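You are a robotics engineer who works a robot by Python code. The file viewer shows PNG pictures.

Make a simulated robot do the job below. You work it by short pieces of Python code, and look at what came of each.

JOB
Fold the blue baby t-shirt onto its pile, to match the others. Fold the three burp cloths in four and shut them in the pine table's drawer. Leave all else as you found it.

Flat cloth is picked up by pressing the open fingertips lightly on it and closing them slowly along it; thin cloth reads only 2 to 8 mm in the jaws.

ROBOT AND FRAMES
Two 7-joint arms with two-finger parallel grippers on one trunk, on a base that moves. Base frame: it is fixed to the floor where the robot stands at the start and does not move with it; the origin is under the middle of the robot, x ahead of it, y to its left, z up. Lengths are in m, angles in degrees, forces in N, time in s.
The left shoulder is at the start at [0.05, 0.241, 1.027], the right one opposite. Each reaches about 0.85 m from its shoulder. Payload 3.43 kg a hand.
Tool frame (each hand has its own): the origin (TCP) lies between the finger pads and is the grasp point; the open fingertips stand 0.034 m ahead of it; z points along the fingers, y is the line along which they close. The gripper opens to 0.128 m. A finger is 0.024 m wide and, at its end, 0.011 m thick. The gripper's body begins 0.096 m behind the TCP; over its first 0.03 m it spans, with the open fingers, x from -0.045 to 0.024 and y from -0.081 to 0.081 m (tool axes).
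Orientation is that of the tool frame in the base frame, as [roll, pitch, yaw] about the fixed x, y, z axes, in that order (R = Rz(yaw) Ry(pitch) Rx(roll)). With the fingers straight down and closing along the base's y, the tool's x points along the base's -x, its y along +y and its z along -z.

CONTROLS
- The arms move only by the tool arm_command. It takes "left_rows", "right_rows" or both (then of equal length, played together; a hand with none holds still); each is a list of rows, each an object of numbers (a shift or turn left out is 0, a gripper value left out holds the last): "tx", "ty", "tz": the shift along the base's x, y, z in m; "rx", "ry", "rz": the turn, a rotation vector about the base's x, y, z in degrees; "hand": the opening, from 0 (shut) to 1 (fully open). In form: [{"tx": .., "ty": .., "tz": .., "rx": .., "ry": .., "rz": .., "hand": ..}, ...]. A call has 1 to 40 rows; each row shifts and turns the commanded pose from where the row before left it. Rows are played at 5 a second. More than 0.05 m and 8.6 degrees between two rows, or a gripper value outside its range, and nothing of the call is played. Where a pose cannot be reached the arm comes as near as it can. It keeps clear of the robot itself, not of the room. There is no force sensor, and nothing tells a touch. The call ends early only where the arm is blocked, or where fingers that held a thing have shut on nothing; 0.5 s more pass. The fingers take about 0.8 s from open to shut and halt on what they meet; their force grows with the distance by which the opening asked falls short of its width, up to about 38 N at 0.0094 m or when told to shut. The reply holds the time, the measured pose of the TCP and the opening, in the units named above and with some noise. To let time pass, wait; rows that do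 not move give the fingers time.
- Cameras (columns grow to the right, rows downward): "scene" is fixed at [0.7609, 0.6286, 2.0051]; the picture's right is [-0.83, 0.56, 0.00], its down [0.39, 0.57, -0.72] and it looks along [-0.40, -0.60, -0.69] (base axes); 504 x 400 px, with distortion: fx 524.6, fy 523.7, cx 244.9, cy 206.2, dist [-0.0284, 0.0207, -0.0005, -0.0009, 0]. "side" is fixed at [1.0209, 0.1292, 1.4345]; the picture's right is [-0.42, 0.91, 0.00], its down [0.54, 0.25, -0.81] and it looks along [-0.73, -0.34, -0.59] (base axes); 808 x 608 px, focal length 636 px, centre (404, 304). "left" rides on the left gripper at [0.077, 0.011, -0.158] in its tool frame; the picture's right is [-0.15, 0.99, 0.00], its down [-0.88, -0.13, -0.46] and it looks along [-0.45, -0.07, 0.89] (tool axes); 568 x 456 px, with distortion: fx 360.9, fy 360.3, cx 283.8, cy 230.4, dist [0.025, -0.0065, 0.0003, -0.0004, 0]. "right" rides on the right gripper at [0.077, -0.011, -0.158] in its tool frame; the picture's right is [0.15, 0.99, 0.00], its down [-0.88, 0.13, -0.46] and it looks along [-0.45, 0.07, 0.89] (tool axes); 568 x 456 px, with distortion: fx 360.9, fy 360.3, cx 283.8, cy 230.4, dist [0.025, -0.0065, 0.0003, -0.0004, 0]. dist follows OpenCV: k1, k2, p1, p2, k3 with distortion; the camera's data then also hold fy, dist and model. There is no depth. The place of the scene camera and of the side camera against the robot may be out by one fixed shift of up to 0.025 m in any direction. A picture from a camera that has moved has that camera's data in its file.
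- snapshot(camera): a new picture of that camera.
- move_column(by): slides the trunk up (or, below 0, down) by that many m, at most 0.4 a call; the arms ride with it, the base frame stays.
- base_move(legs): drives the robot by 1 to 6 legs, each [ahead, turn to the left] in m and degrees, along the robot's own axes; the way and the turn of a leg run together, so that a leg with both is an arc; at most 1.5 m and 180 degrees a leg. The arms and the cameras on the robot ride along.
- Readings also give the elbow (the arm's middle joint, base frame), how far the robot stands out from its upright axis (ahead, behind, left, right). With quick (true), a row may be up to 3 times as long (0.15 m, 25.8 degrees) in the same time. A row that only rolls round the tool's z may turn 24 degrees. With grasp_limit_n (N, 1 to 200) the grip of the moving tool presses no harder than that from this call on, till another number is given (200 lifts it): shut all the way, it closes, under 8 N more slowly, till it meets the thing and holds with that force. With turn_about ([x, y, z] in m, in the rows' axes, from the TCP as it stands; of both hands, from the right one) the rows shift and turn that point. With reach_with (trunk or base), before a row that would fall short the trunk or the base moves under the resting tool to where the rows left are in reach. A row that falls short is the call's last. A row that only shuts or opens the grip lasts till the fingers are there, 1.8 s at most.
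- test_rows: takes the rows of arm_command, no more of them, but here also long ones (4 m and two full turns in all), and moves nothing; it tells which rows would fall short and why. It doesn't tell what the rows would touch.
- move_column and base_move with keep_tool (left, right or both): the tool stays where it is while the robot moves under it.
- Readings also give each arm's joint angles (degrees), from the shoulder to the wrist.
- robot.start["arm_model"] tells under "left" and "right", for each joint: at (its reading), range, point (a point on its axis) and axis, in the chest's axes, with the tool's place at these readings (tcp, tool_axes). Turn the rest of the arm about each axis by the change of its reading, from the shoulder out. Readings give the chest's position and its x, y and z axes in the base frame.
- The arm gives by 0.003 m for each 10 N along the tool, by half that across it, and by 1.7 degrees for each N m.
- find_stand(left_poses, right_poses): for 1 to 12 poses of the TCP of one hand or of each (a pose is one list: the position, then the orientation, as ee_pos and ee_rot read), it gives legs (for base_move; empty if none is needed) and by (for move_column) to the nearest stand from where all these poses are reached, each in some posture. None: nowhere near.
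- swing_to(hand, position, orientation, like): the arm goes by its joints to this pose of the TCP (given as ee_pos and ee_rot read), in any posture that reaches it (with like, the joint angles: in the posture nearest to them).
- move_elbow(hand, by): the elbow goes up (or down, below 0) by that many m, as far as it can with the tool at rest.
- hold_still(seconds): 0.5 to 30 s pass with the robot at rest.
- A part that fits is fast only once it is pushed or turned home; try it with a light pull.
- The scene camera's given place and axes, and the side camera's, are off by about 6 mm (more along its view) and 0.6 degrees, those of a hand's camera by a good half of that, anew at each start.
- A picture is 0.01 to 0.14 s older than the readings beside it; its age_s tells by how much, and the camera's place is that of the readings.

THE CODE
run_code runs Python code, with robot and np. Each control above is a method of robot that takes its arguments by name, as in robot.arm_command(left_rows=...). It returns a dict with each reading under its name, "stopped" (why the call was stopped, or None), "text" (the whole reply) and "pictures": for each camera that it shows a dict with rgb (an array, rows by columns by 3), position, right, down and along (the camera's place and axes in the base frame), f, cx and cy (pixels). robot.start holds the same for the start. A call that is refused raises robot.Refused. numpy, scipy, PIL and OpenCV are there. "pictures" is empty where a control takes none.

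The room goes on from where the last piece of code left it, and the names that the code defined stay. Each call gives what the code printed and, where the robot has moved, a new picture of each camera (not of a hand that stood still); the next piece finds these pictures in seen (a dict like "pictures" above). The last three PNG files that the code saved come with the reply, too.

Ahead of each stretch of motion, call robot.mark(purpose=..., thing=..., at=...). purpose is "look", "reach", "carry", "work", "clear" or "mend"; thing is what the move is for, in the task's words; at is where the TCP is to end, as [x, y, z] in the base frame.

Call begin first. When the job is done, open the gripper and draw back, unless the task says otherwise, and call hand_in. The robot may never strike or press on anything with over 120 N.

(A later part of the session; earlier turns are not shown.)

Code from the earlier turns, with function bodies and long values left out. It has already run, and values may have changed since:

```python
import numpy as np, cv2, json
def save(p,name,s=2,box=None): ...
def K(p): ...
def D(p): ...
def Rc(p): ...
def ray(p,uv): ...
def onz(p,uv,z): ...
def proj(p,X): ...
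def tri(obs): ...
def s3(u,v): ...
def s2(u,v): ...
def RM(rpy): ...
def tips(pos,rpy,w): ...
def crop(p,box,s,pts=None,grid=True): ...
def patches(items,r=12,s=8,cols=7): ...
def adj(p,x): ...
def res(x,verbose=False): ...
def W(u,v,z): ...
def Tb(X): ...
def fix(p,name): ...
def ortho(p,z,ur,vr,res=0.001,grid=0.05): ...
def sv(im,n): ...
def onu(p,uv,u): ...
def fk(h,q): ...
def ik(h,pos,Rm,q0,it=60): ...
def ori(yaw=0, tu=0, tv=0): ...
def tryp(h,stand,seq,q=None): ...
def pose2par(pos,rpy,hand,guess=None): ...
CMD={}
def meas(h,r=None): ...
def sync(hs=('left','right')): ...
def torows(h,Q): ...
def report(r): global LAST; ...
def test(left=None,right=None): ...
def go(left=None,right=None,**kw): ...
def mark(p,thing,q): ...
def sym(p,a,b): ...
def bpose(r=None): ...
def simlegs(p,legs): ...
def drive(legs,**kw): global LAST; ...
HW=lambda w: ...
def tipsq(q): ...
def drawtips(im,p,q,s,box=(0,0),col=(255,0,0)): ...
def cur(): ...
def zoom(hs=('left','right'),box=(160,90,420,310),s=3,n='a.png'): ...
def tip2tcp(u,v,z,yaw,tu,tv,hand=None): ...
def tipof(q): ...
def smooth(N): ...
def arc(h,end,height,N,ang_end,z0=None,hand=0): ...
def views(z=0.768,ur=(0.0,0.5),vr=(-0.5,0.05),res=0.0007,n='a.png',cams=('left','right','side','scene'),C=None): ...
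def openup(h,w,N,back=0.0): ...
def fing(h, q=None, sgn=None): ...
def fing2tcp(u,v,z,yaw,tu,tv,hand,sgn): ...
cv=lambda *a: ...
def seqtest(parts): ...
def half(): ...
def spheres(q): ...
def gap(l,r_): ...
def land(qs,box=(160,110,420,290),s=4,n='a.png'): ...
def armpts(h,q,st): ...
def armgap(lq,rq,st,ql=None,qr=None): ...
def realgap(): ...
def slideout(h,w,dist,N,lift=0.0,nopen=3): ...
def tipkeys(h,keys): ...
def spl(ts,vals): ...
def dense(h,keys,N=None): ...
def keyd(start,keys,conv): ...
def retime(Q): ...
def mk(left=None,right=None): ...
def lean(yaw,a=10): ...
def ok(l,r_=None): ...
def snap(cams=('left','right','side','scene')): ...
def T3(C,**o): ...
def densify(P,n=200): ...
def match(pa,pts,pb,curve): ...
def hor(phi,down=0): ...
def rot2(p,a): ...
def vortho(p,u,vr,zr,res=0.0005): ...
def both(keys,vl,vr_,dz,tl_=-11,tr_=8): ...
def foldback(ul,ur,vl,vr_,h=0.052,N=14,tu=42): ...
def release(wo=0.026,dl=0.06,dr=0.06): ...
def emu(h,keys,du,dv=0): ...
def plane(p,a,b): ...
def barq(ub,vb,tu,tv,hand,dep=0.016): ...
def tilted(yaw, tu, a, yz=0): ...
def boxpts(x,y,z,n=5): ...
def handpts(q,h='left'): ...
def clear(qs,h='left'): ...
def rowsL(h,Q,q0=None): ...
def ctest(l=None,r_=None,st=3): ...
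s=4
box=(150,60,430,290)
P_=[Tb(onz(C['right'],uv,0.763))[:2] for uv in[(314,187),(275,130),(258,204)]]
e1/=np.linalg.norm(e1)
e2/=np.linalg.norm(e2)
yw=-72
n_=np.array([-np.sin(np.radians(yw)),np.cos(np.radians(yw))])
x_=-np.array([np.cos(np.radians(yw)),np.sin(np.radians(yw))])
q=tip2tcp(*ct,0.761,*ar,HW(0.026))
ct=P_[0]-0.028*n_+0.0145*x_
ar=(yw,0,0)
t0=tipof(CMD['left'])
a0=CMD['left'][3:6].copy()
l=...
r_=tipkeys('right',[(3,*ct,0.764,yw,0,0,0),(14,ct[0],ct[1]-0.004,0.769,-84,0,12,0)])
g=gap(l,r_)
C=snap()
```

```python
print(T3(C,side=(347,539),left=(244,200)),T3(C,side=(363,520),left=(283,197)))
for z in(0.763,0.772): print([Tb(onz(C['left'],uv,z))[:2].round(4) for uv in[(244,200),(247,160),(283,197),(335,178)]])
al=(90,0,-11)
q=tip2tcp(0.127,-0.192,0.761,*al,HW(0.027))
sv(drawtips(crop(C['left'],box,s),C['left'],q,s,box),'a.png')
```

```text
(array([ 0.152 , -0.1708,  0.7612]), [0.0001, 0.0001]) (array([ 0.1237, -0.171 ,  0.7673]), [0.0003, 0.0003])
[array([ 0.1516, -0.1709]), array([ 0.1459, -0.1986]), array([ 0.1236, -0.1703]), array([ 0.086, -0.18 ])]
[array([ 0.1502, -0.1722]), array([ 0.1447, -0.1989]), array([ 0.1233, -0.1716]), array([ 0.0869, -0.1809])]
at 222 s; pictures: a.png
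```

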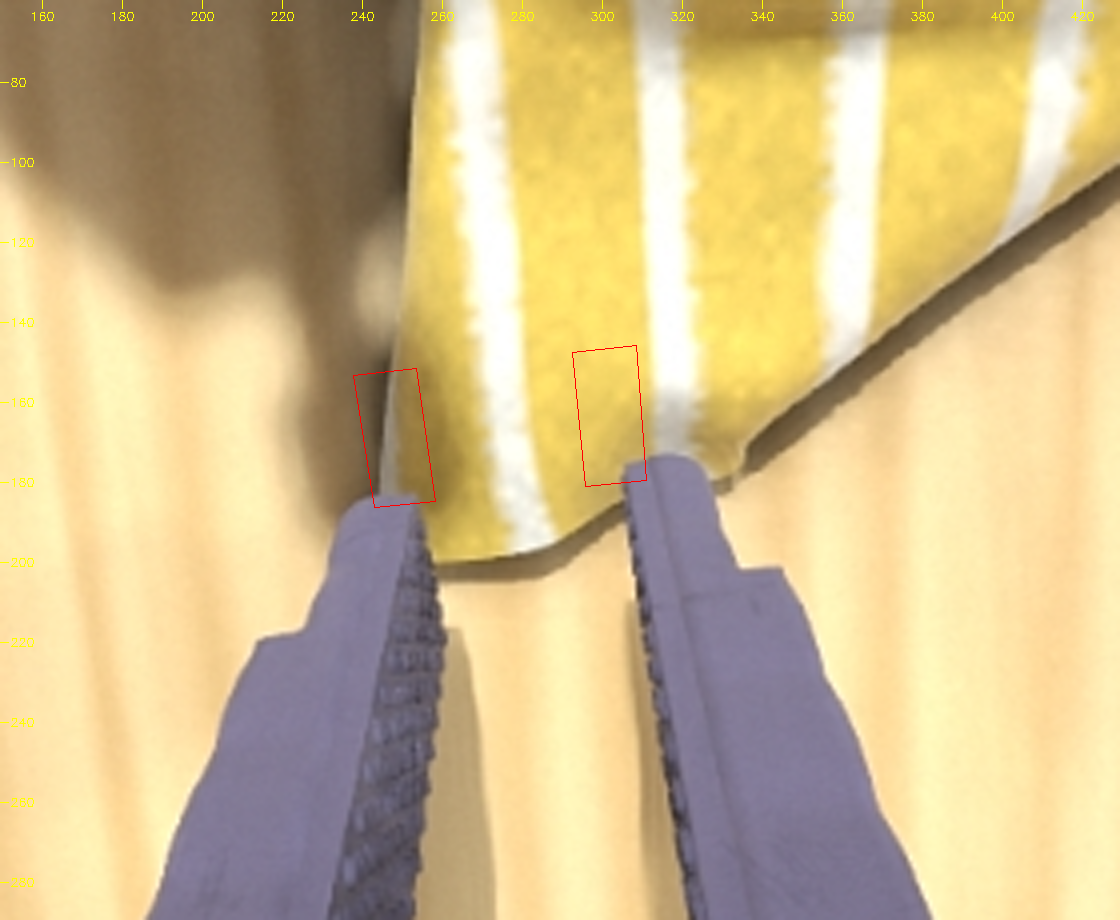

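```python
al=(90,0,-9);cl_=(0.1255,-0.1905)
l=tipkeys('left',[(4,cl_[0],cl_[1]+0.002,0.778,*al,HW(0.027)),(6,*cl_,0.761,*al,HW(0.027))])
l=np.vstack([l,[np.r_[l[-1][:6],HW(0.027)*(1-k/7)] for k in range(1,8)]])
g=gap(l,None);print(g.min())
if g.min()>0.015 and ok(l):
    mark('mend','yellow burp cloth',l[-1]);go(l)
C=snap();sv(crop(C['left'],box,s),'a.png')
```

```text
0.016
every row is in reach
t 241.1 stopped None
left uvz [ 0.1258 -0.1848  0.796 ] ang [89.8 -0.1 -9.2] w 0.0024 d [0.3 0.4 1.4] q [83.9, 27.6, -79.9, 79.5, -90.9, 88.9, -38.0]
right uvz [ 0.163  -0.3478  0.8023] ang [-83.6   0.2  11.7] w 0.0022 d [-0.1  0.1  0. ] q [97.9, 14.6, -103.7, 61.9, -69.3, 75.2, -53.1]
base [-0.4103 -0.2881] -0.7 chest z 1.026
at 241 s; pictures: scene, left, side, a.png
```

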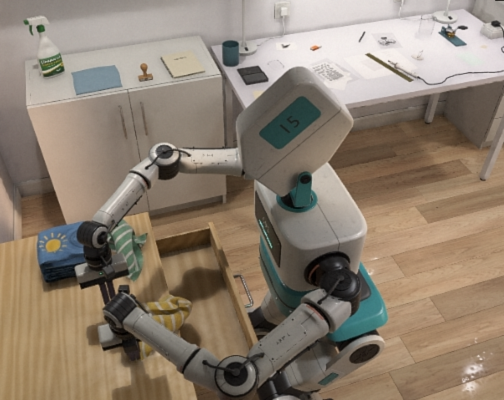

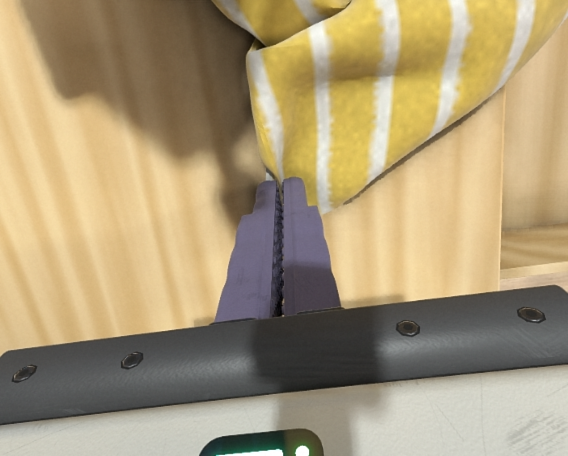

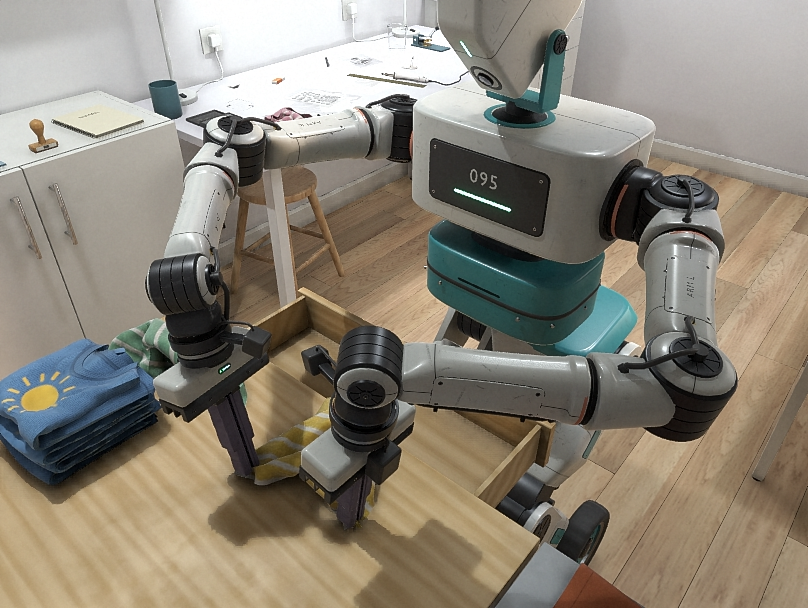

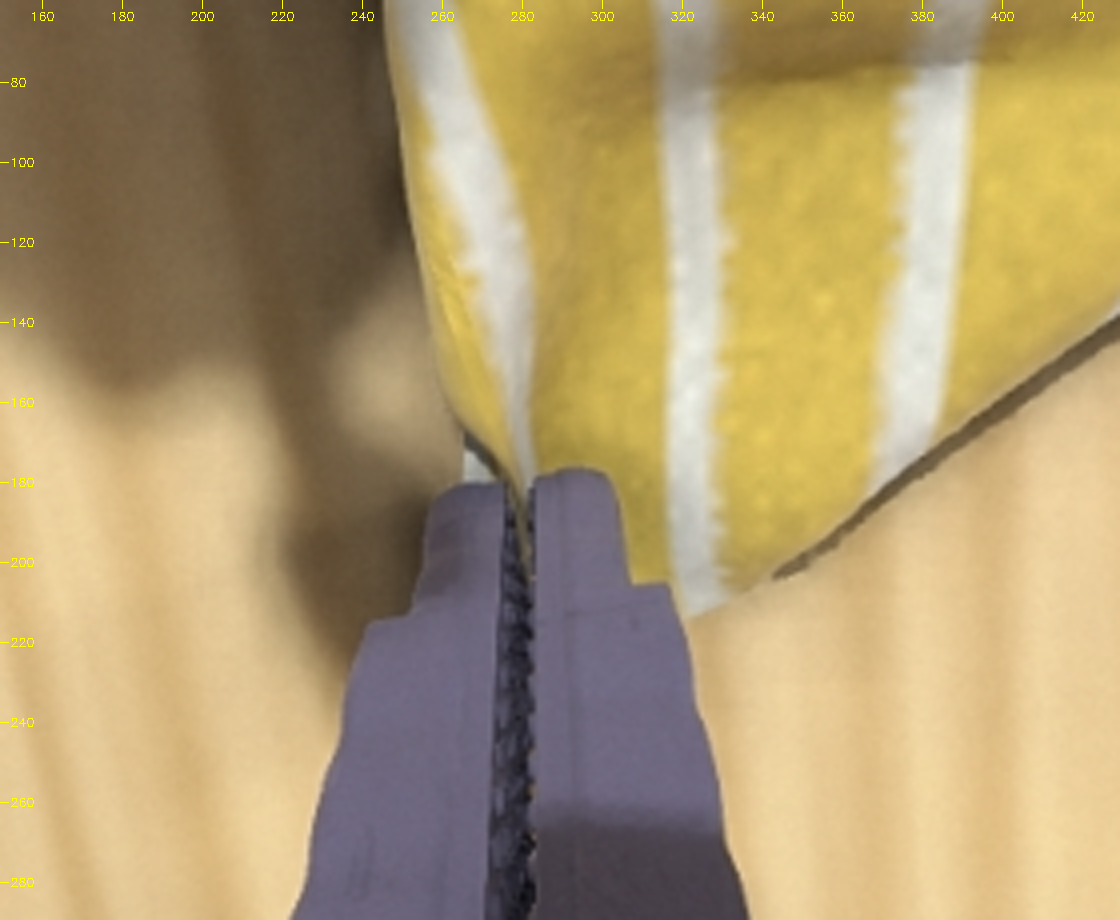

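```python
vl,vr_=-0.146,-0.354
l=tipkeys('left',[(4,0.132,-0.175,0.82,90,0,-11,0),(9,0.115,-0.152,0.93,90,0,-11,0),(17,0.0,vl,1.062,90,0,-11,0)])
r_=tipkeys('right',[(4,0.155,-0.348,0.82,-86,0,11,0),(9,0.122,-0.353,0.93,-90,0,9,0),(17,0.0,vr_,1.062,-90,0,8,0)])
g=gap(l,r_);print(g.min())
if g.min()>0.012 and ok(l,r_):
    mark('mend','yellow burp cloth',l[-1]);go(l,r_)
C=snap();sv(crop(C['side'],(240,150,540,480),3),'a.png')
```

```text
0.02
every row is in reach
t 245.0 stopped None
left uvz [-0.0002 -0.1392  1.0956] ang [ 89.8  -0.  -11.2] w 0.0024 d [-0.2  0.3  0.2] q [126.9, 37.4, -85.3, 87.0, -53.4, 107.2, -28.8]
right uvz [ 0.     -0.3584  1.0957] ang [-89.8   0.1   8.1] w 0.0022 d [0.  0.3 0. ] q [131.0, 22.5, -91.6, 79.8, -50.0, 102.2, -26.7]
base [-0.4103 -0.2881] -0.7 chest z 1.0257
at 245 s; pictures: scene, right, left, side, a.png
```

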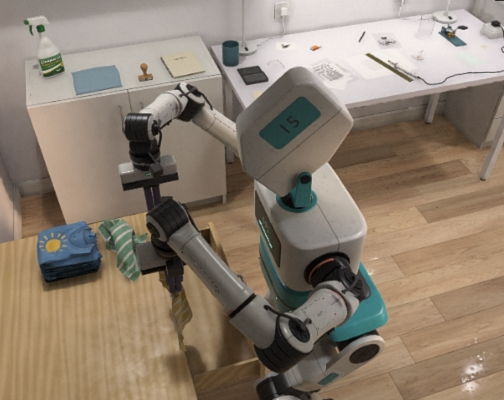

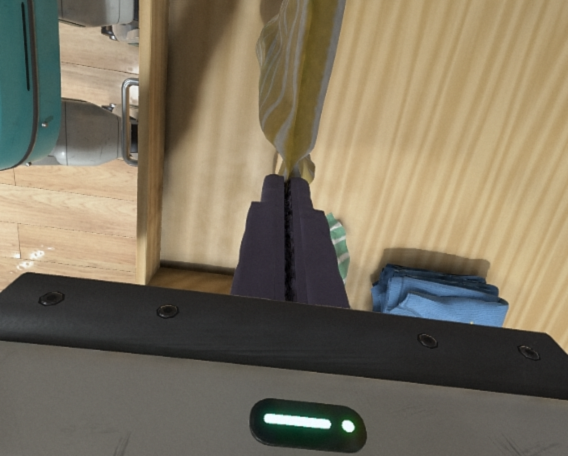

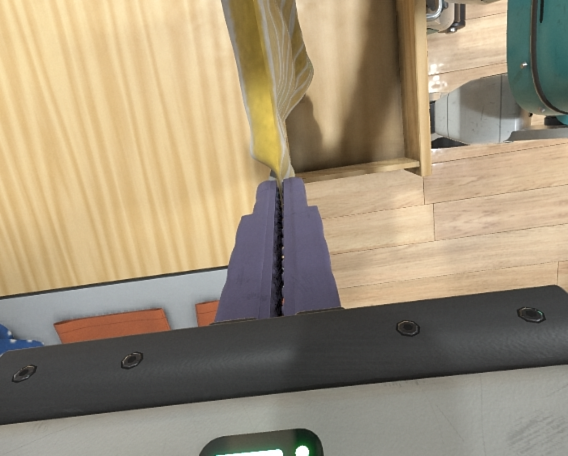

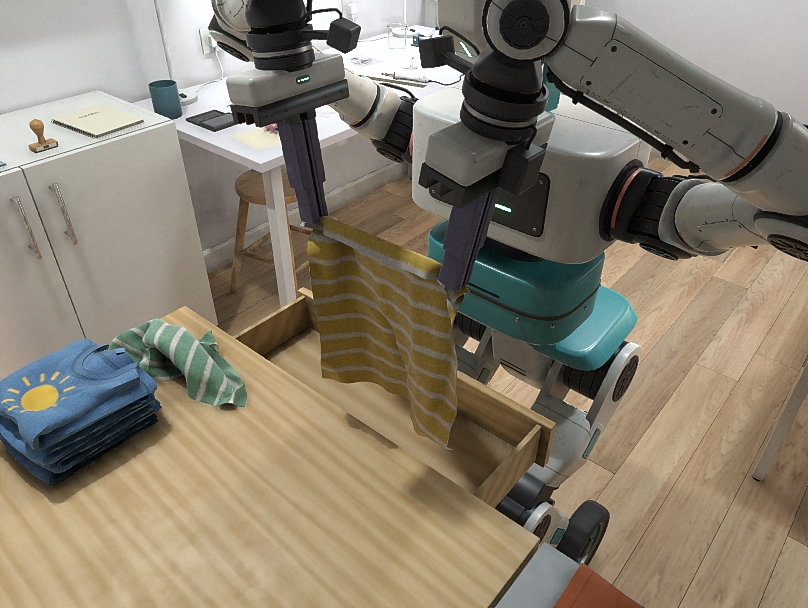

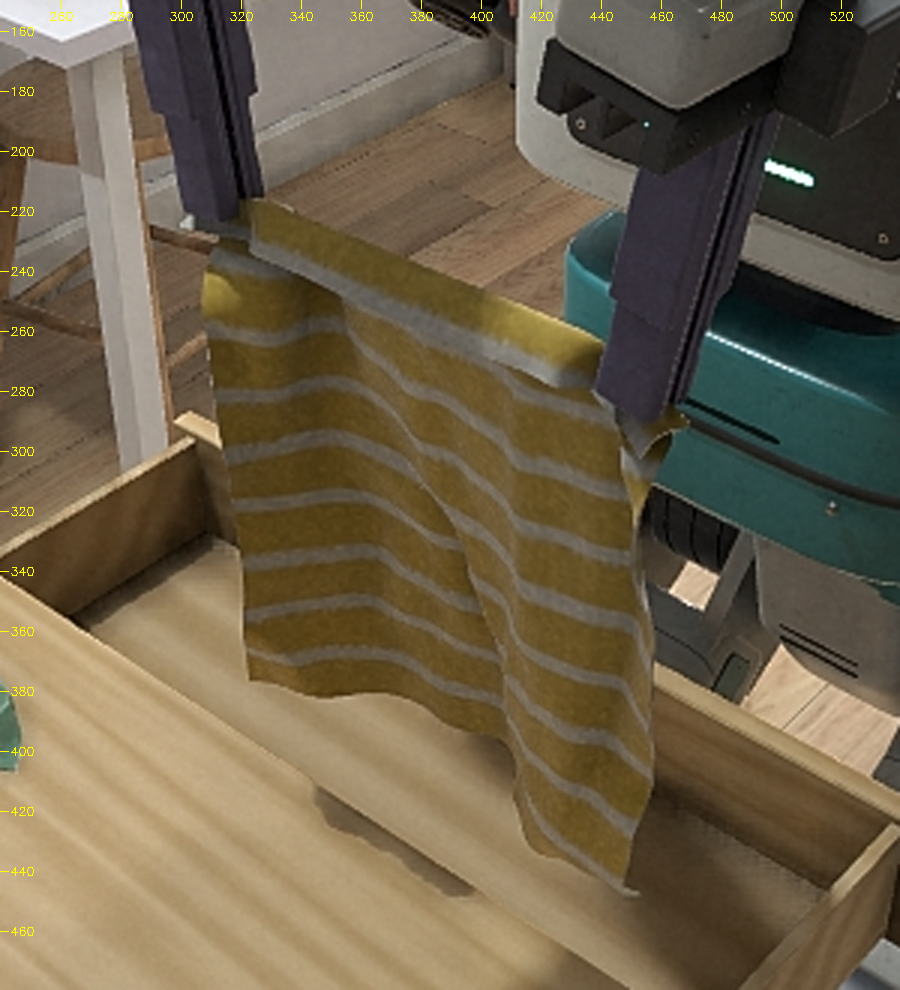

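```python
l,r_=both([(3,0.008,1.03,0,0,0),(7,0.055,0.988,0,0,0),(11,0.12,0.935,3,0,0),(15,0.185,0.878,7,0,0),(20,0.25,0.822,12,0,0)],vl,vr_,0)
g=gap(l,r_);print(g.min())
if ok(l,r_):
    mark('mend','yellow burp cloth',l[-1]);go(l,r_)
C=snap();views(0.763,(-0.03,0.33),(-0.45,-0.05),0.0008,'a.png',C=C)
```

```text
0.058
every row is in reach
t 253.4 stopped None
left uvz [ 0.2429 -0.1395  0.8547] ang [ 90.   11.9 -11. ] w 0.0024 d [-0.1  0.   0.1] q [98.6, 23.3, -96.1, 56.2, -79.4, 76.1, -56.8]
right uvz [ 0.243  -0.358   0.8561] ang [-89.9  12.    8.1] w 0.0022 d [0.1 0.7 1.2] q [101.9, 7.0, -105.0, 45.3, -72.6, 74.4, -54.2]
base [-0.4103 -0.2881] -0.7 chest z 1.026
at 253 s; pictures: scene, right, left, side, a.png
```

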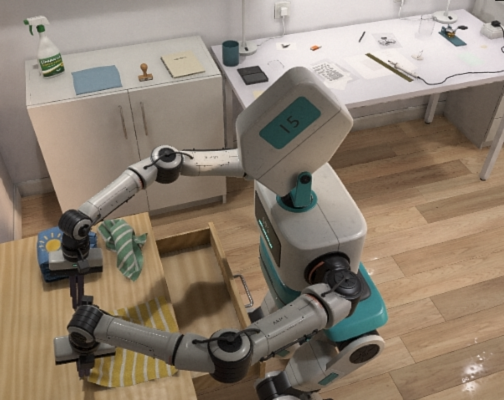

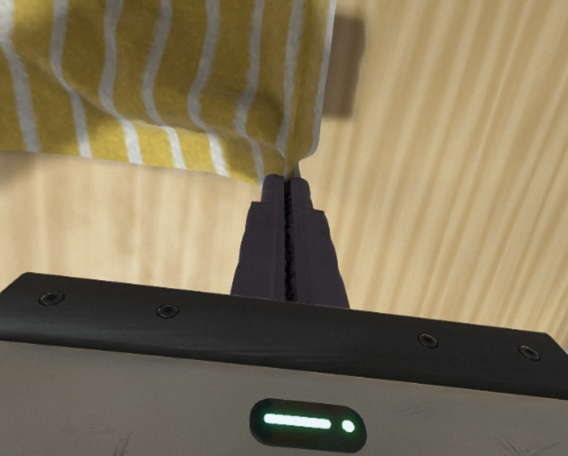

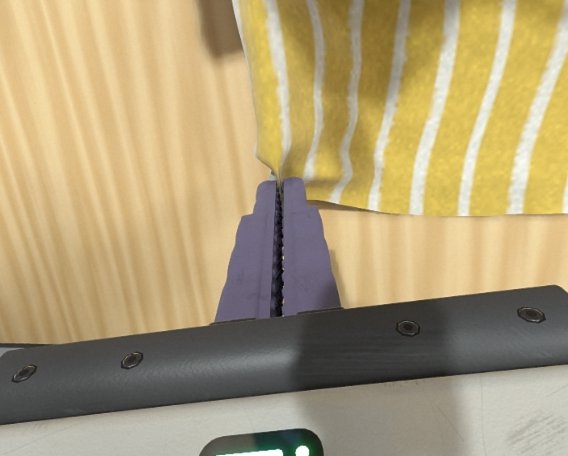

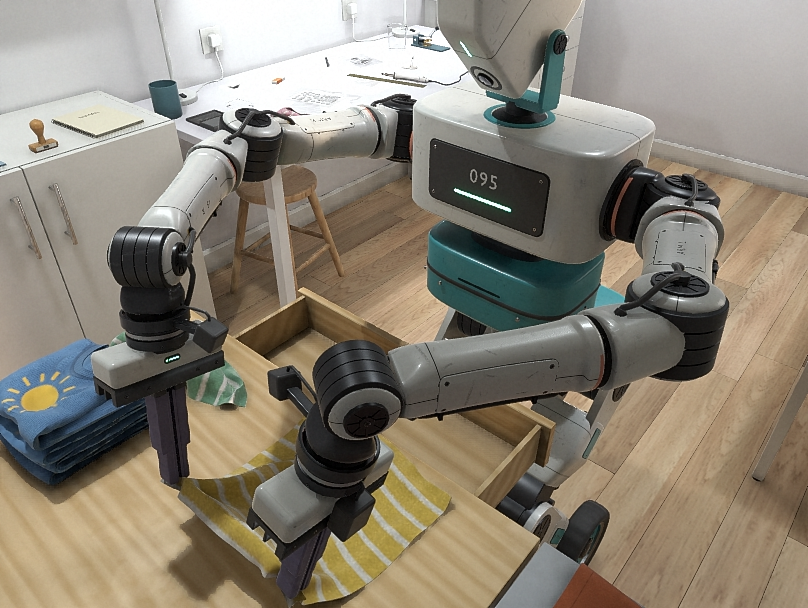

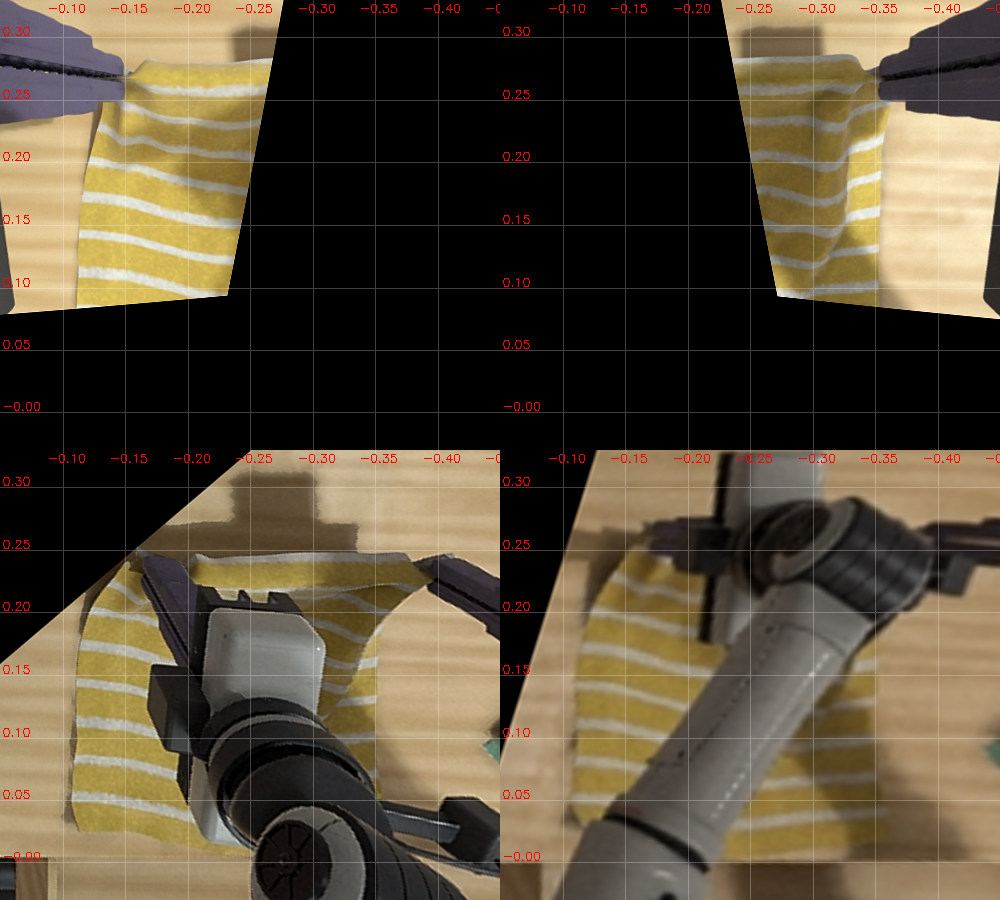

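```python
sv(crop(C['side'],(360,420,480,560),7),'a.png');sv(crop(C['scene'],(110,290,200,395),9),'b.png')
```

```text
at 253 s; pictures: a.png, b.png
```

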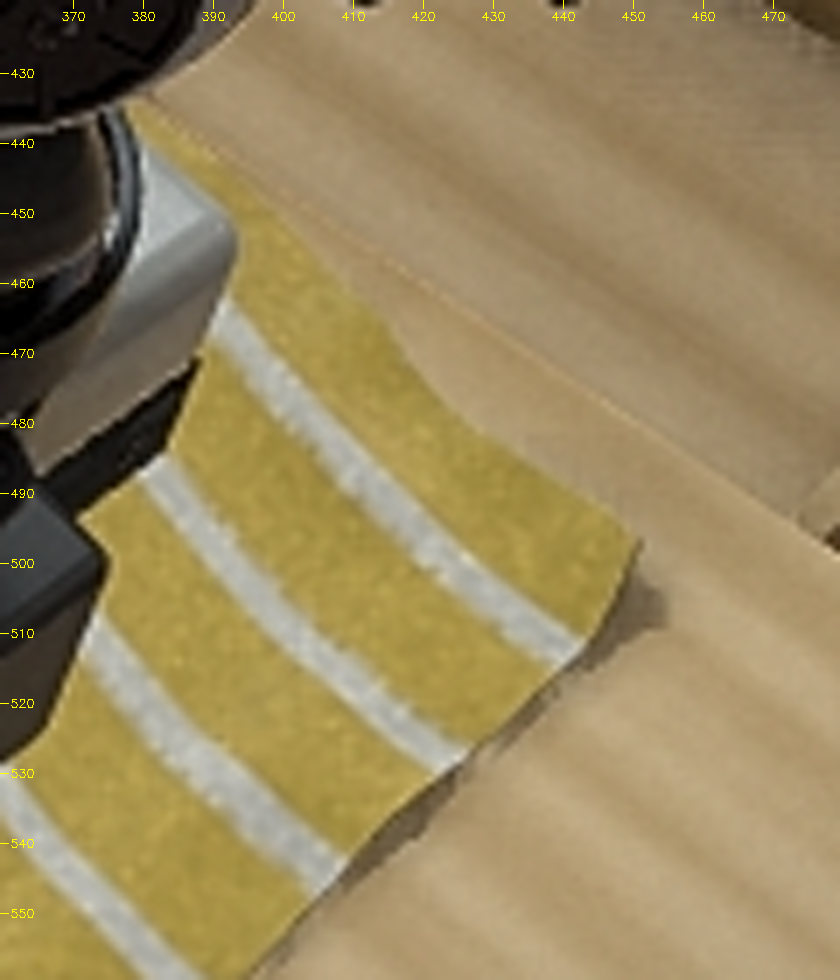

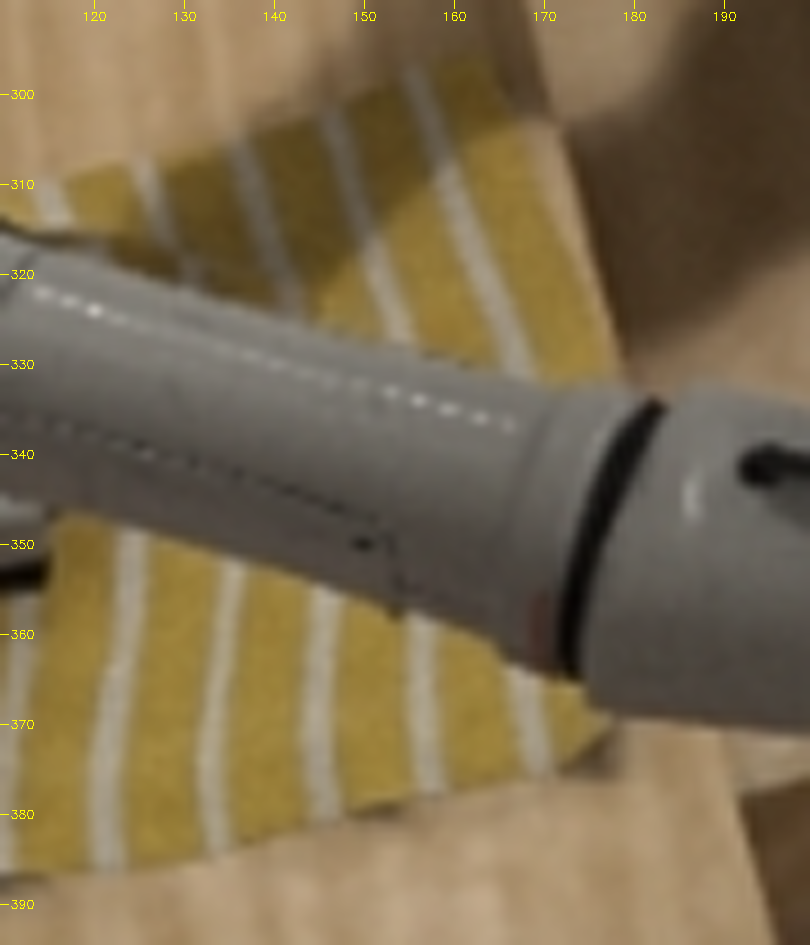

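```python
l,r_=foldback(0.071,0.062,-0.131,-0.339,0.052,15,35)
print(gap(l,r_).min(),clear(l),clear(r_,'right'))
if ok(l,r_):
    mark('work','yellow burp cloth',l[-1]);go(l,r_)
C=snap();views(0.765,(-0.03,0.25),(-0.43,-0.05),0.0007,'a.png',C=C)
```

```text
0.055 {'table': (0.009, 14), 'front': (0.15, 14), 'wl': (0.07, 14), 'wr': (0.453, 14), 'floor': (0.107, 14), 'pile': (0.329, 0)} {'table': (0.009, 14), 'front': (0.143, 14), 'wl': (0.226, 14), 'wr': (0.235, 14), 'floor': (0.107, 14), 'pile': (0.115, 0)}
every row is in reach
t 257.6 stopped None
left uvz [ 0.0514 -0.125   0.8051] ang [ 89.9  34.8 -10.9] w 0.0024 d [-0.3 -0.1  0.8] q [98.7, 56.7, -107.1, 133.1, -128.1, 63.7, -1.9]
right uvz [ 0.0427 -0.3434  0.8051] ang [-90.   34.9   7.9] w 0.0022 d [ 0.2 -0.   0.6] q [113.4, 23.8, -119.6, 125.5, -123.2, 62.5, 23.0]
base [-0.4103 -0.2881] -0.7 chest z 1.0278
at 258 s; pictures: scene, right, left, side, a.png
```

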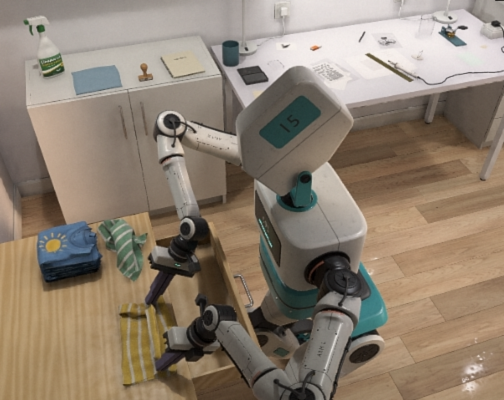

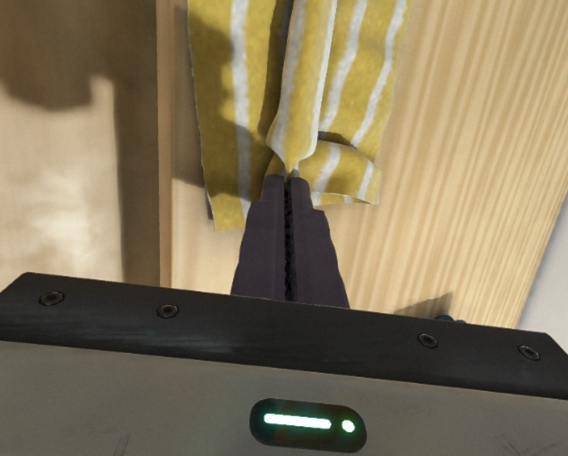

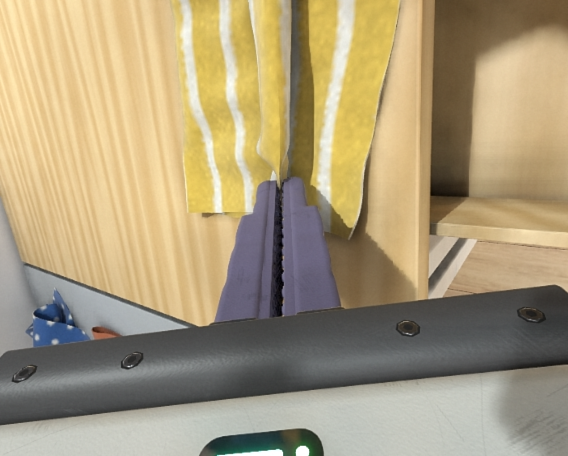

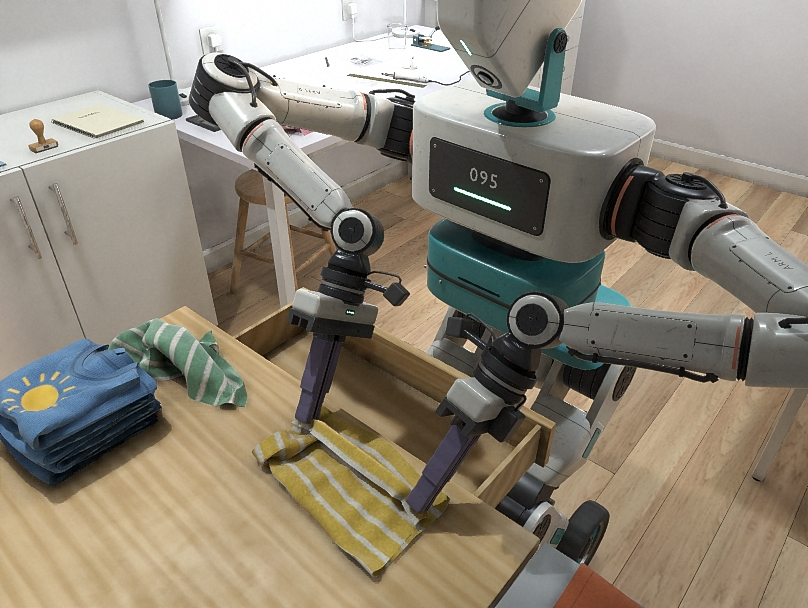

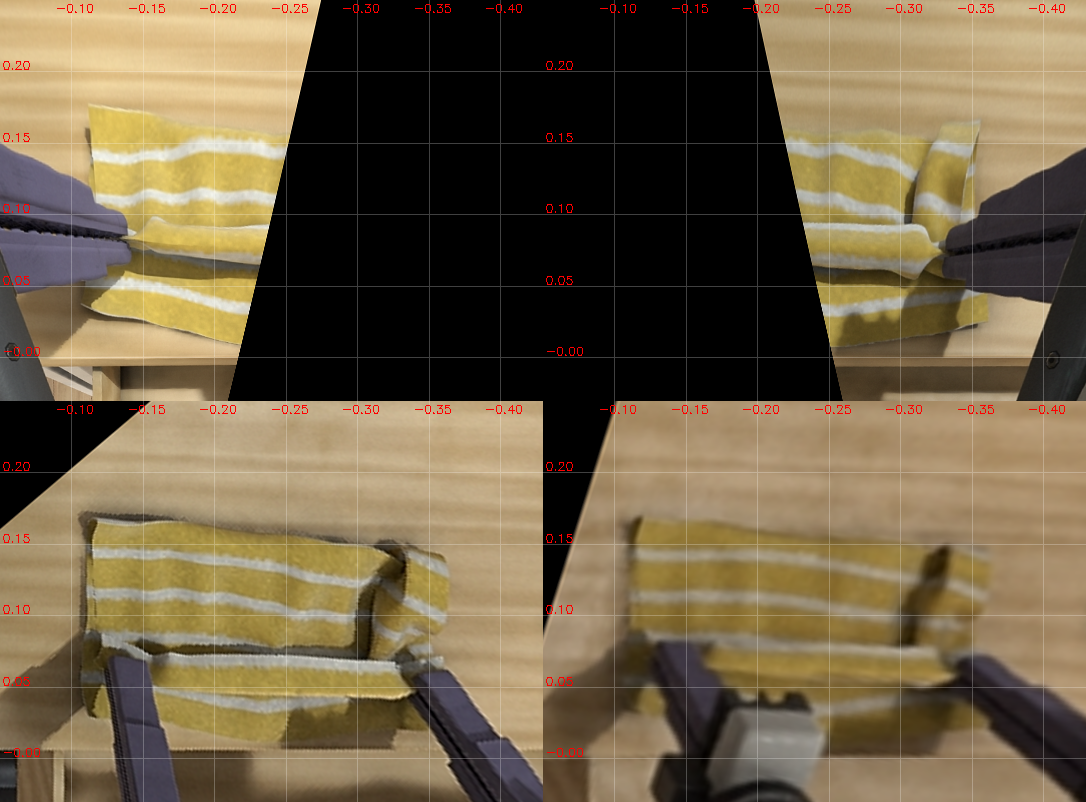

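```python
def foldq(v0,v1,uf,un,sg,tend,far='left',N=16,h=0.07):
    # sg=+1: the end travels toward +v
    keep={k:CMD[k].copy() for k in CMD};near='right' if far=='left' else 'left';yf=180 if far=='left' else -180
    CMD[far]=tip2tcp(uf,v0,0.762,yf,-4,4*sg);CMD[near]=tip2tcp(un,v0,0.762,0,8,4*sg)
    o={far:np.vstack([CMD[far],arc(far,(uf,v1,0.782),h,N,(yf,-2,-tend*sg))]),near:np.vstack([CMD[near],arc(near,(un,v1,0.782),h,N,(0,10,-tend*sg))])}
    CMD.update(keep);return o['left'],o['right']
b=bpose();st=(b[0],b[1],b[2],1.027)
for nm,args in(('R->L leftfar',(-0.335,-0.14,0.14,0.045,1,20,'left')),('L->R leftfar',(-0.13,-0.33,0.14,0.045,-1,25,'left')),('L->R rightfar',(-0.13,-0.33,0.14,0.045,-1,25,'right'))):
    l,r_=foldq(*args);print(nm)
    armgap(l[[0,5,8,11,16]],r_[[0,5,8,11,16]],st)
```

```text
R->L leftfar
gap 0.008 L [ 91. -16. -92.  29. -88.  96.  46.] 0.000 R [ 114.   19. -117.  103.  -79.   62. -103.] 0.000
gap 0.017 L [ 96.  -0. -90.  49. -81.  95.  51.] 0.000 R [ 116.   10. -109.   95.  -74.   76. -101.] 0.000
gap 0.015 L [ 99.  15. -89.  63. -76.  92.  50.] 0.000 R [ 115.   -5. -105.   78.  -72.   86. -102.] 0.000
gap 0.005 L [ 97.  29. -90.  72. -74.  88.  44.] 0.000 R [ 109.  -21. -102.   55.  -77.   95. -105.] 0.016
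gap -0.008 L [ 90.  38. -89.  76. -73.  81.  37.] 0.000 R [  95.  -21.  -97.   40.  -96.  103. -108.] 0.131
L->R leftfar
gap 0.003 L [ 94.  28. -96.  71. -80.  88.  43.] 0.000 R [ 100.  -21. -104.   55.  -80.   82. -104.] 0.020
gap 0.012 L [101.  18. -99.  66. -78.  95.  47.] 0.000 R [106.  -7. -98.  75. -80.  79. -99.] 0.000
gap 0.013 L [ 104.    1. -102.   51.  -76.  100.   49.] 0.000 R [107.  11. -95.  93. -81.  75. -99.] 0.000
gap -0.001 L [  99.  -21. -103.   19.  -82.  106.   40.] 0.016 R [ 103.   28.  -94.  106.  -84.   70. -103.] 0.000
gap 0.028 L [  94.  -21. -105.   21.  -89.  106.   47.] 0.074 R [  93.   41.  -95.  112.  -90.   60. -109.] 0.000
L->R rightfar
gap 0.032 L [ 106.   44. -109.  113.  -88.   72. -112.] 0.000 R [  93.  -18. -101.   21.  -77.   92.   50.] 0.128
gap 0.032 L [ 111.   32. -105.  108.  -83.   83. -106.] 0.000 R [ 97. -21. -94.  14. -76.  94.  41.] 0.066
gap 0.013 L [ 114.   15. -104.   97.  -79.   89. -101.] 0.000 R [ 99.  -5. -91.  44. -73.  89.  49.] 0.000
gap 0.014 L [ 112.   -3. -106.   81.  -77.   93. -100.] 0.000 R [ 97.  14. -90.  63. -72.  83.  49.] 0.000
gap 0.007 L [ 105.  -18. -110.   66.  -81.   97. -101.] 0.000 R [ 89.  25. -89.  71. -72.  74.  43.] 0.000
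at 258 s; pictures: none, as the robot has not moved
```

```python
l0=tipkeys('left',[(2,0.064,-0.131,0.777,90,35,-11,0)]);r0=tipkeys('right',[(2,0.052,-0.341,0.777,-90,35,8,0)])
keep={h:CMD[h].copy() for h in CMD};CMD['left']=l0[-1];CMD['right']=r0[-1]
l,r_=release();CMD.update(keep)
l=np.vstack([l0,l]);r_=np.vstack([r0,r_])
print(clear(l),clear(r_,'right'))
if ok(l,r_):
    mark('clear','yellow burp cloth',l[-1]);go(l,r_)
C=snap();views(0.765,(-0.03,0.25),(-0.43,-0.05),0.0007,'a.png',C=C)
```

```text
{'table': (0.008, 4), 'front': (0.144, 1), 'wl': (0.047, 12), 'wr': (0.453, 0), 'floor': (0.106, 4), 'pile': (0.36, 10)} {'table': (0.008, 4), 'front': (0.136, 1), 'wl': (0.223, 10), 'wr': (0.233, 1), 'floor': (0.106, 4), 'pile': (0.139, 10)}
every row is in reach
t 261.5 stopped None
left uvz [-0.0088 -0.1229  0.8539] ang [ 90.1   0.  -11.1] w 0.0264 d [0.1 0.2 0.5] q [107.5, 52.2, -99.3, 116.5, -73.5, 79.4, -26.3]
right uvz [-0.0206 -0.3471  0.8541] ang [-90.    0.1   8.1] w 0.0262 d [ 0.3 -0.3  0.4] q [115.7, 28.3, -107.5, 110.8, -68.3, 70.2, -14.4]
base [-0.4103 -0.2881] -0.7 chest z 1.0259
at 261 s; pictures: scene, right, left, side, a.png
```

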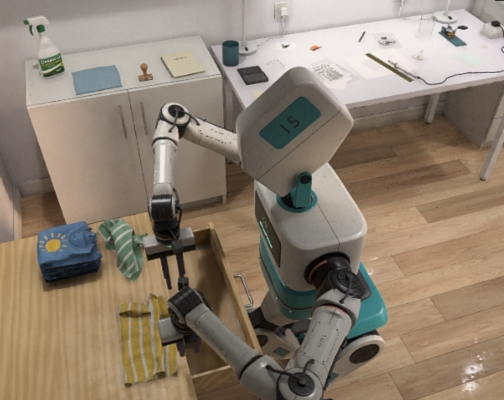

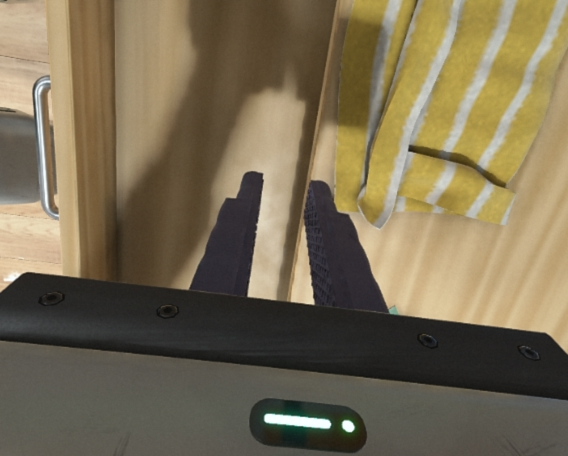

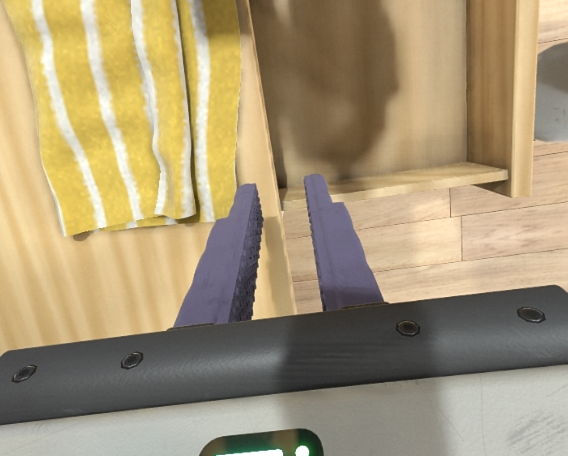

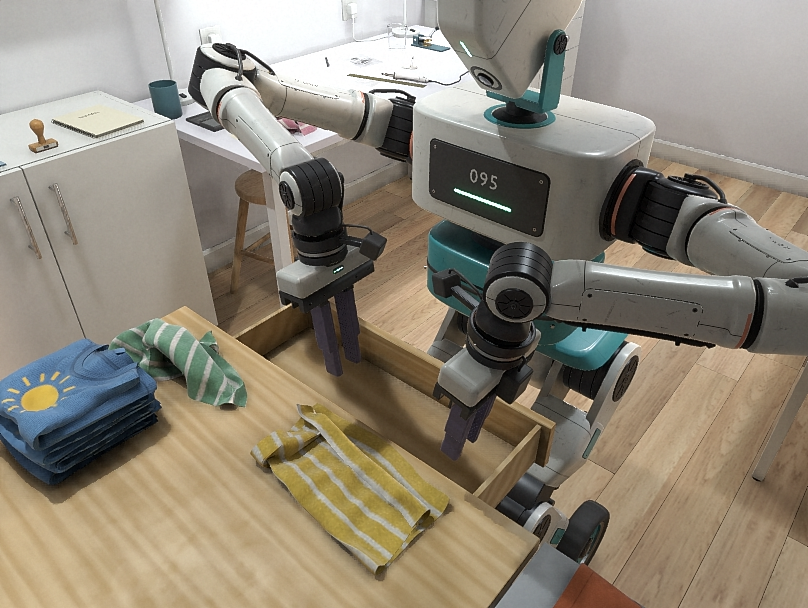

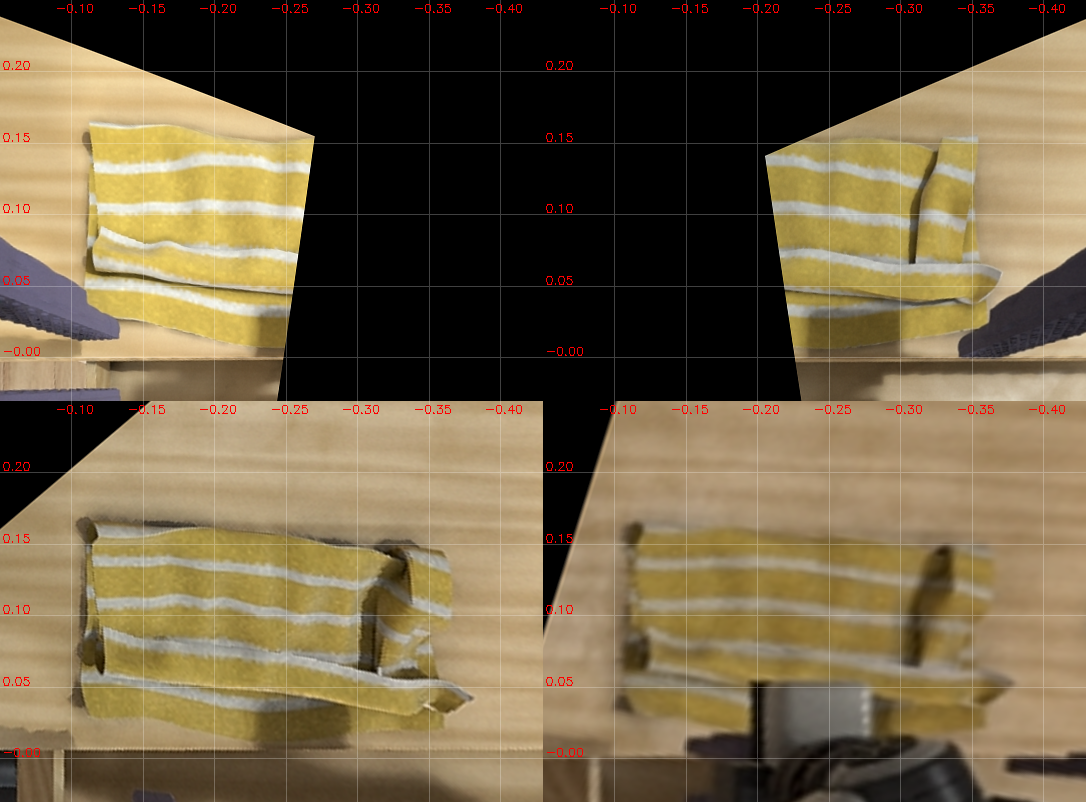

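```python
sv(crop(C['side'],(240,390,460,590),5),'a.png');sv(crop(C['left'],(20,0,270,260),4),'b.png');sv(crop(C['right'],(310,0,568,250),4),'c.png')
```

```text
at 261 s; pictures: a.png, b.png, c.png
```

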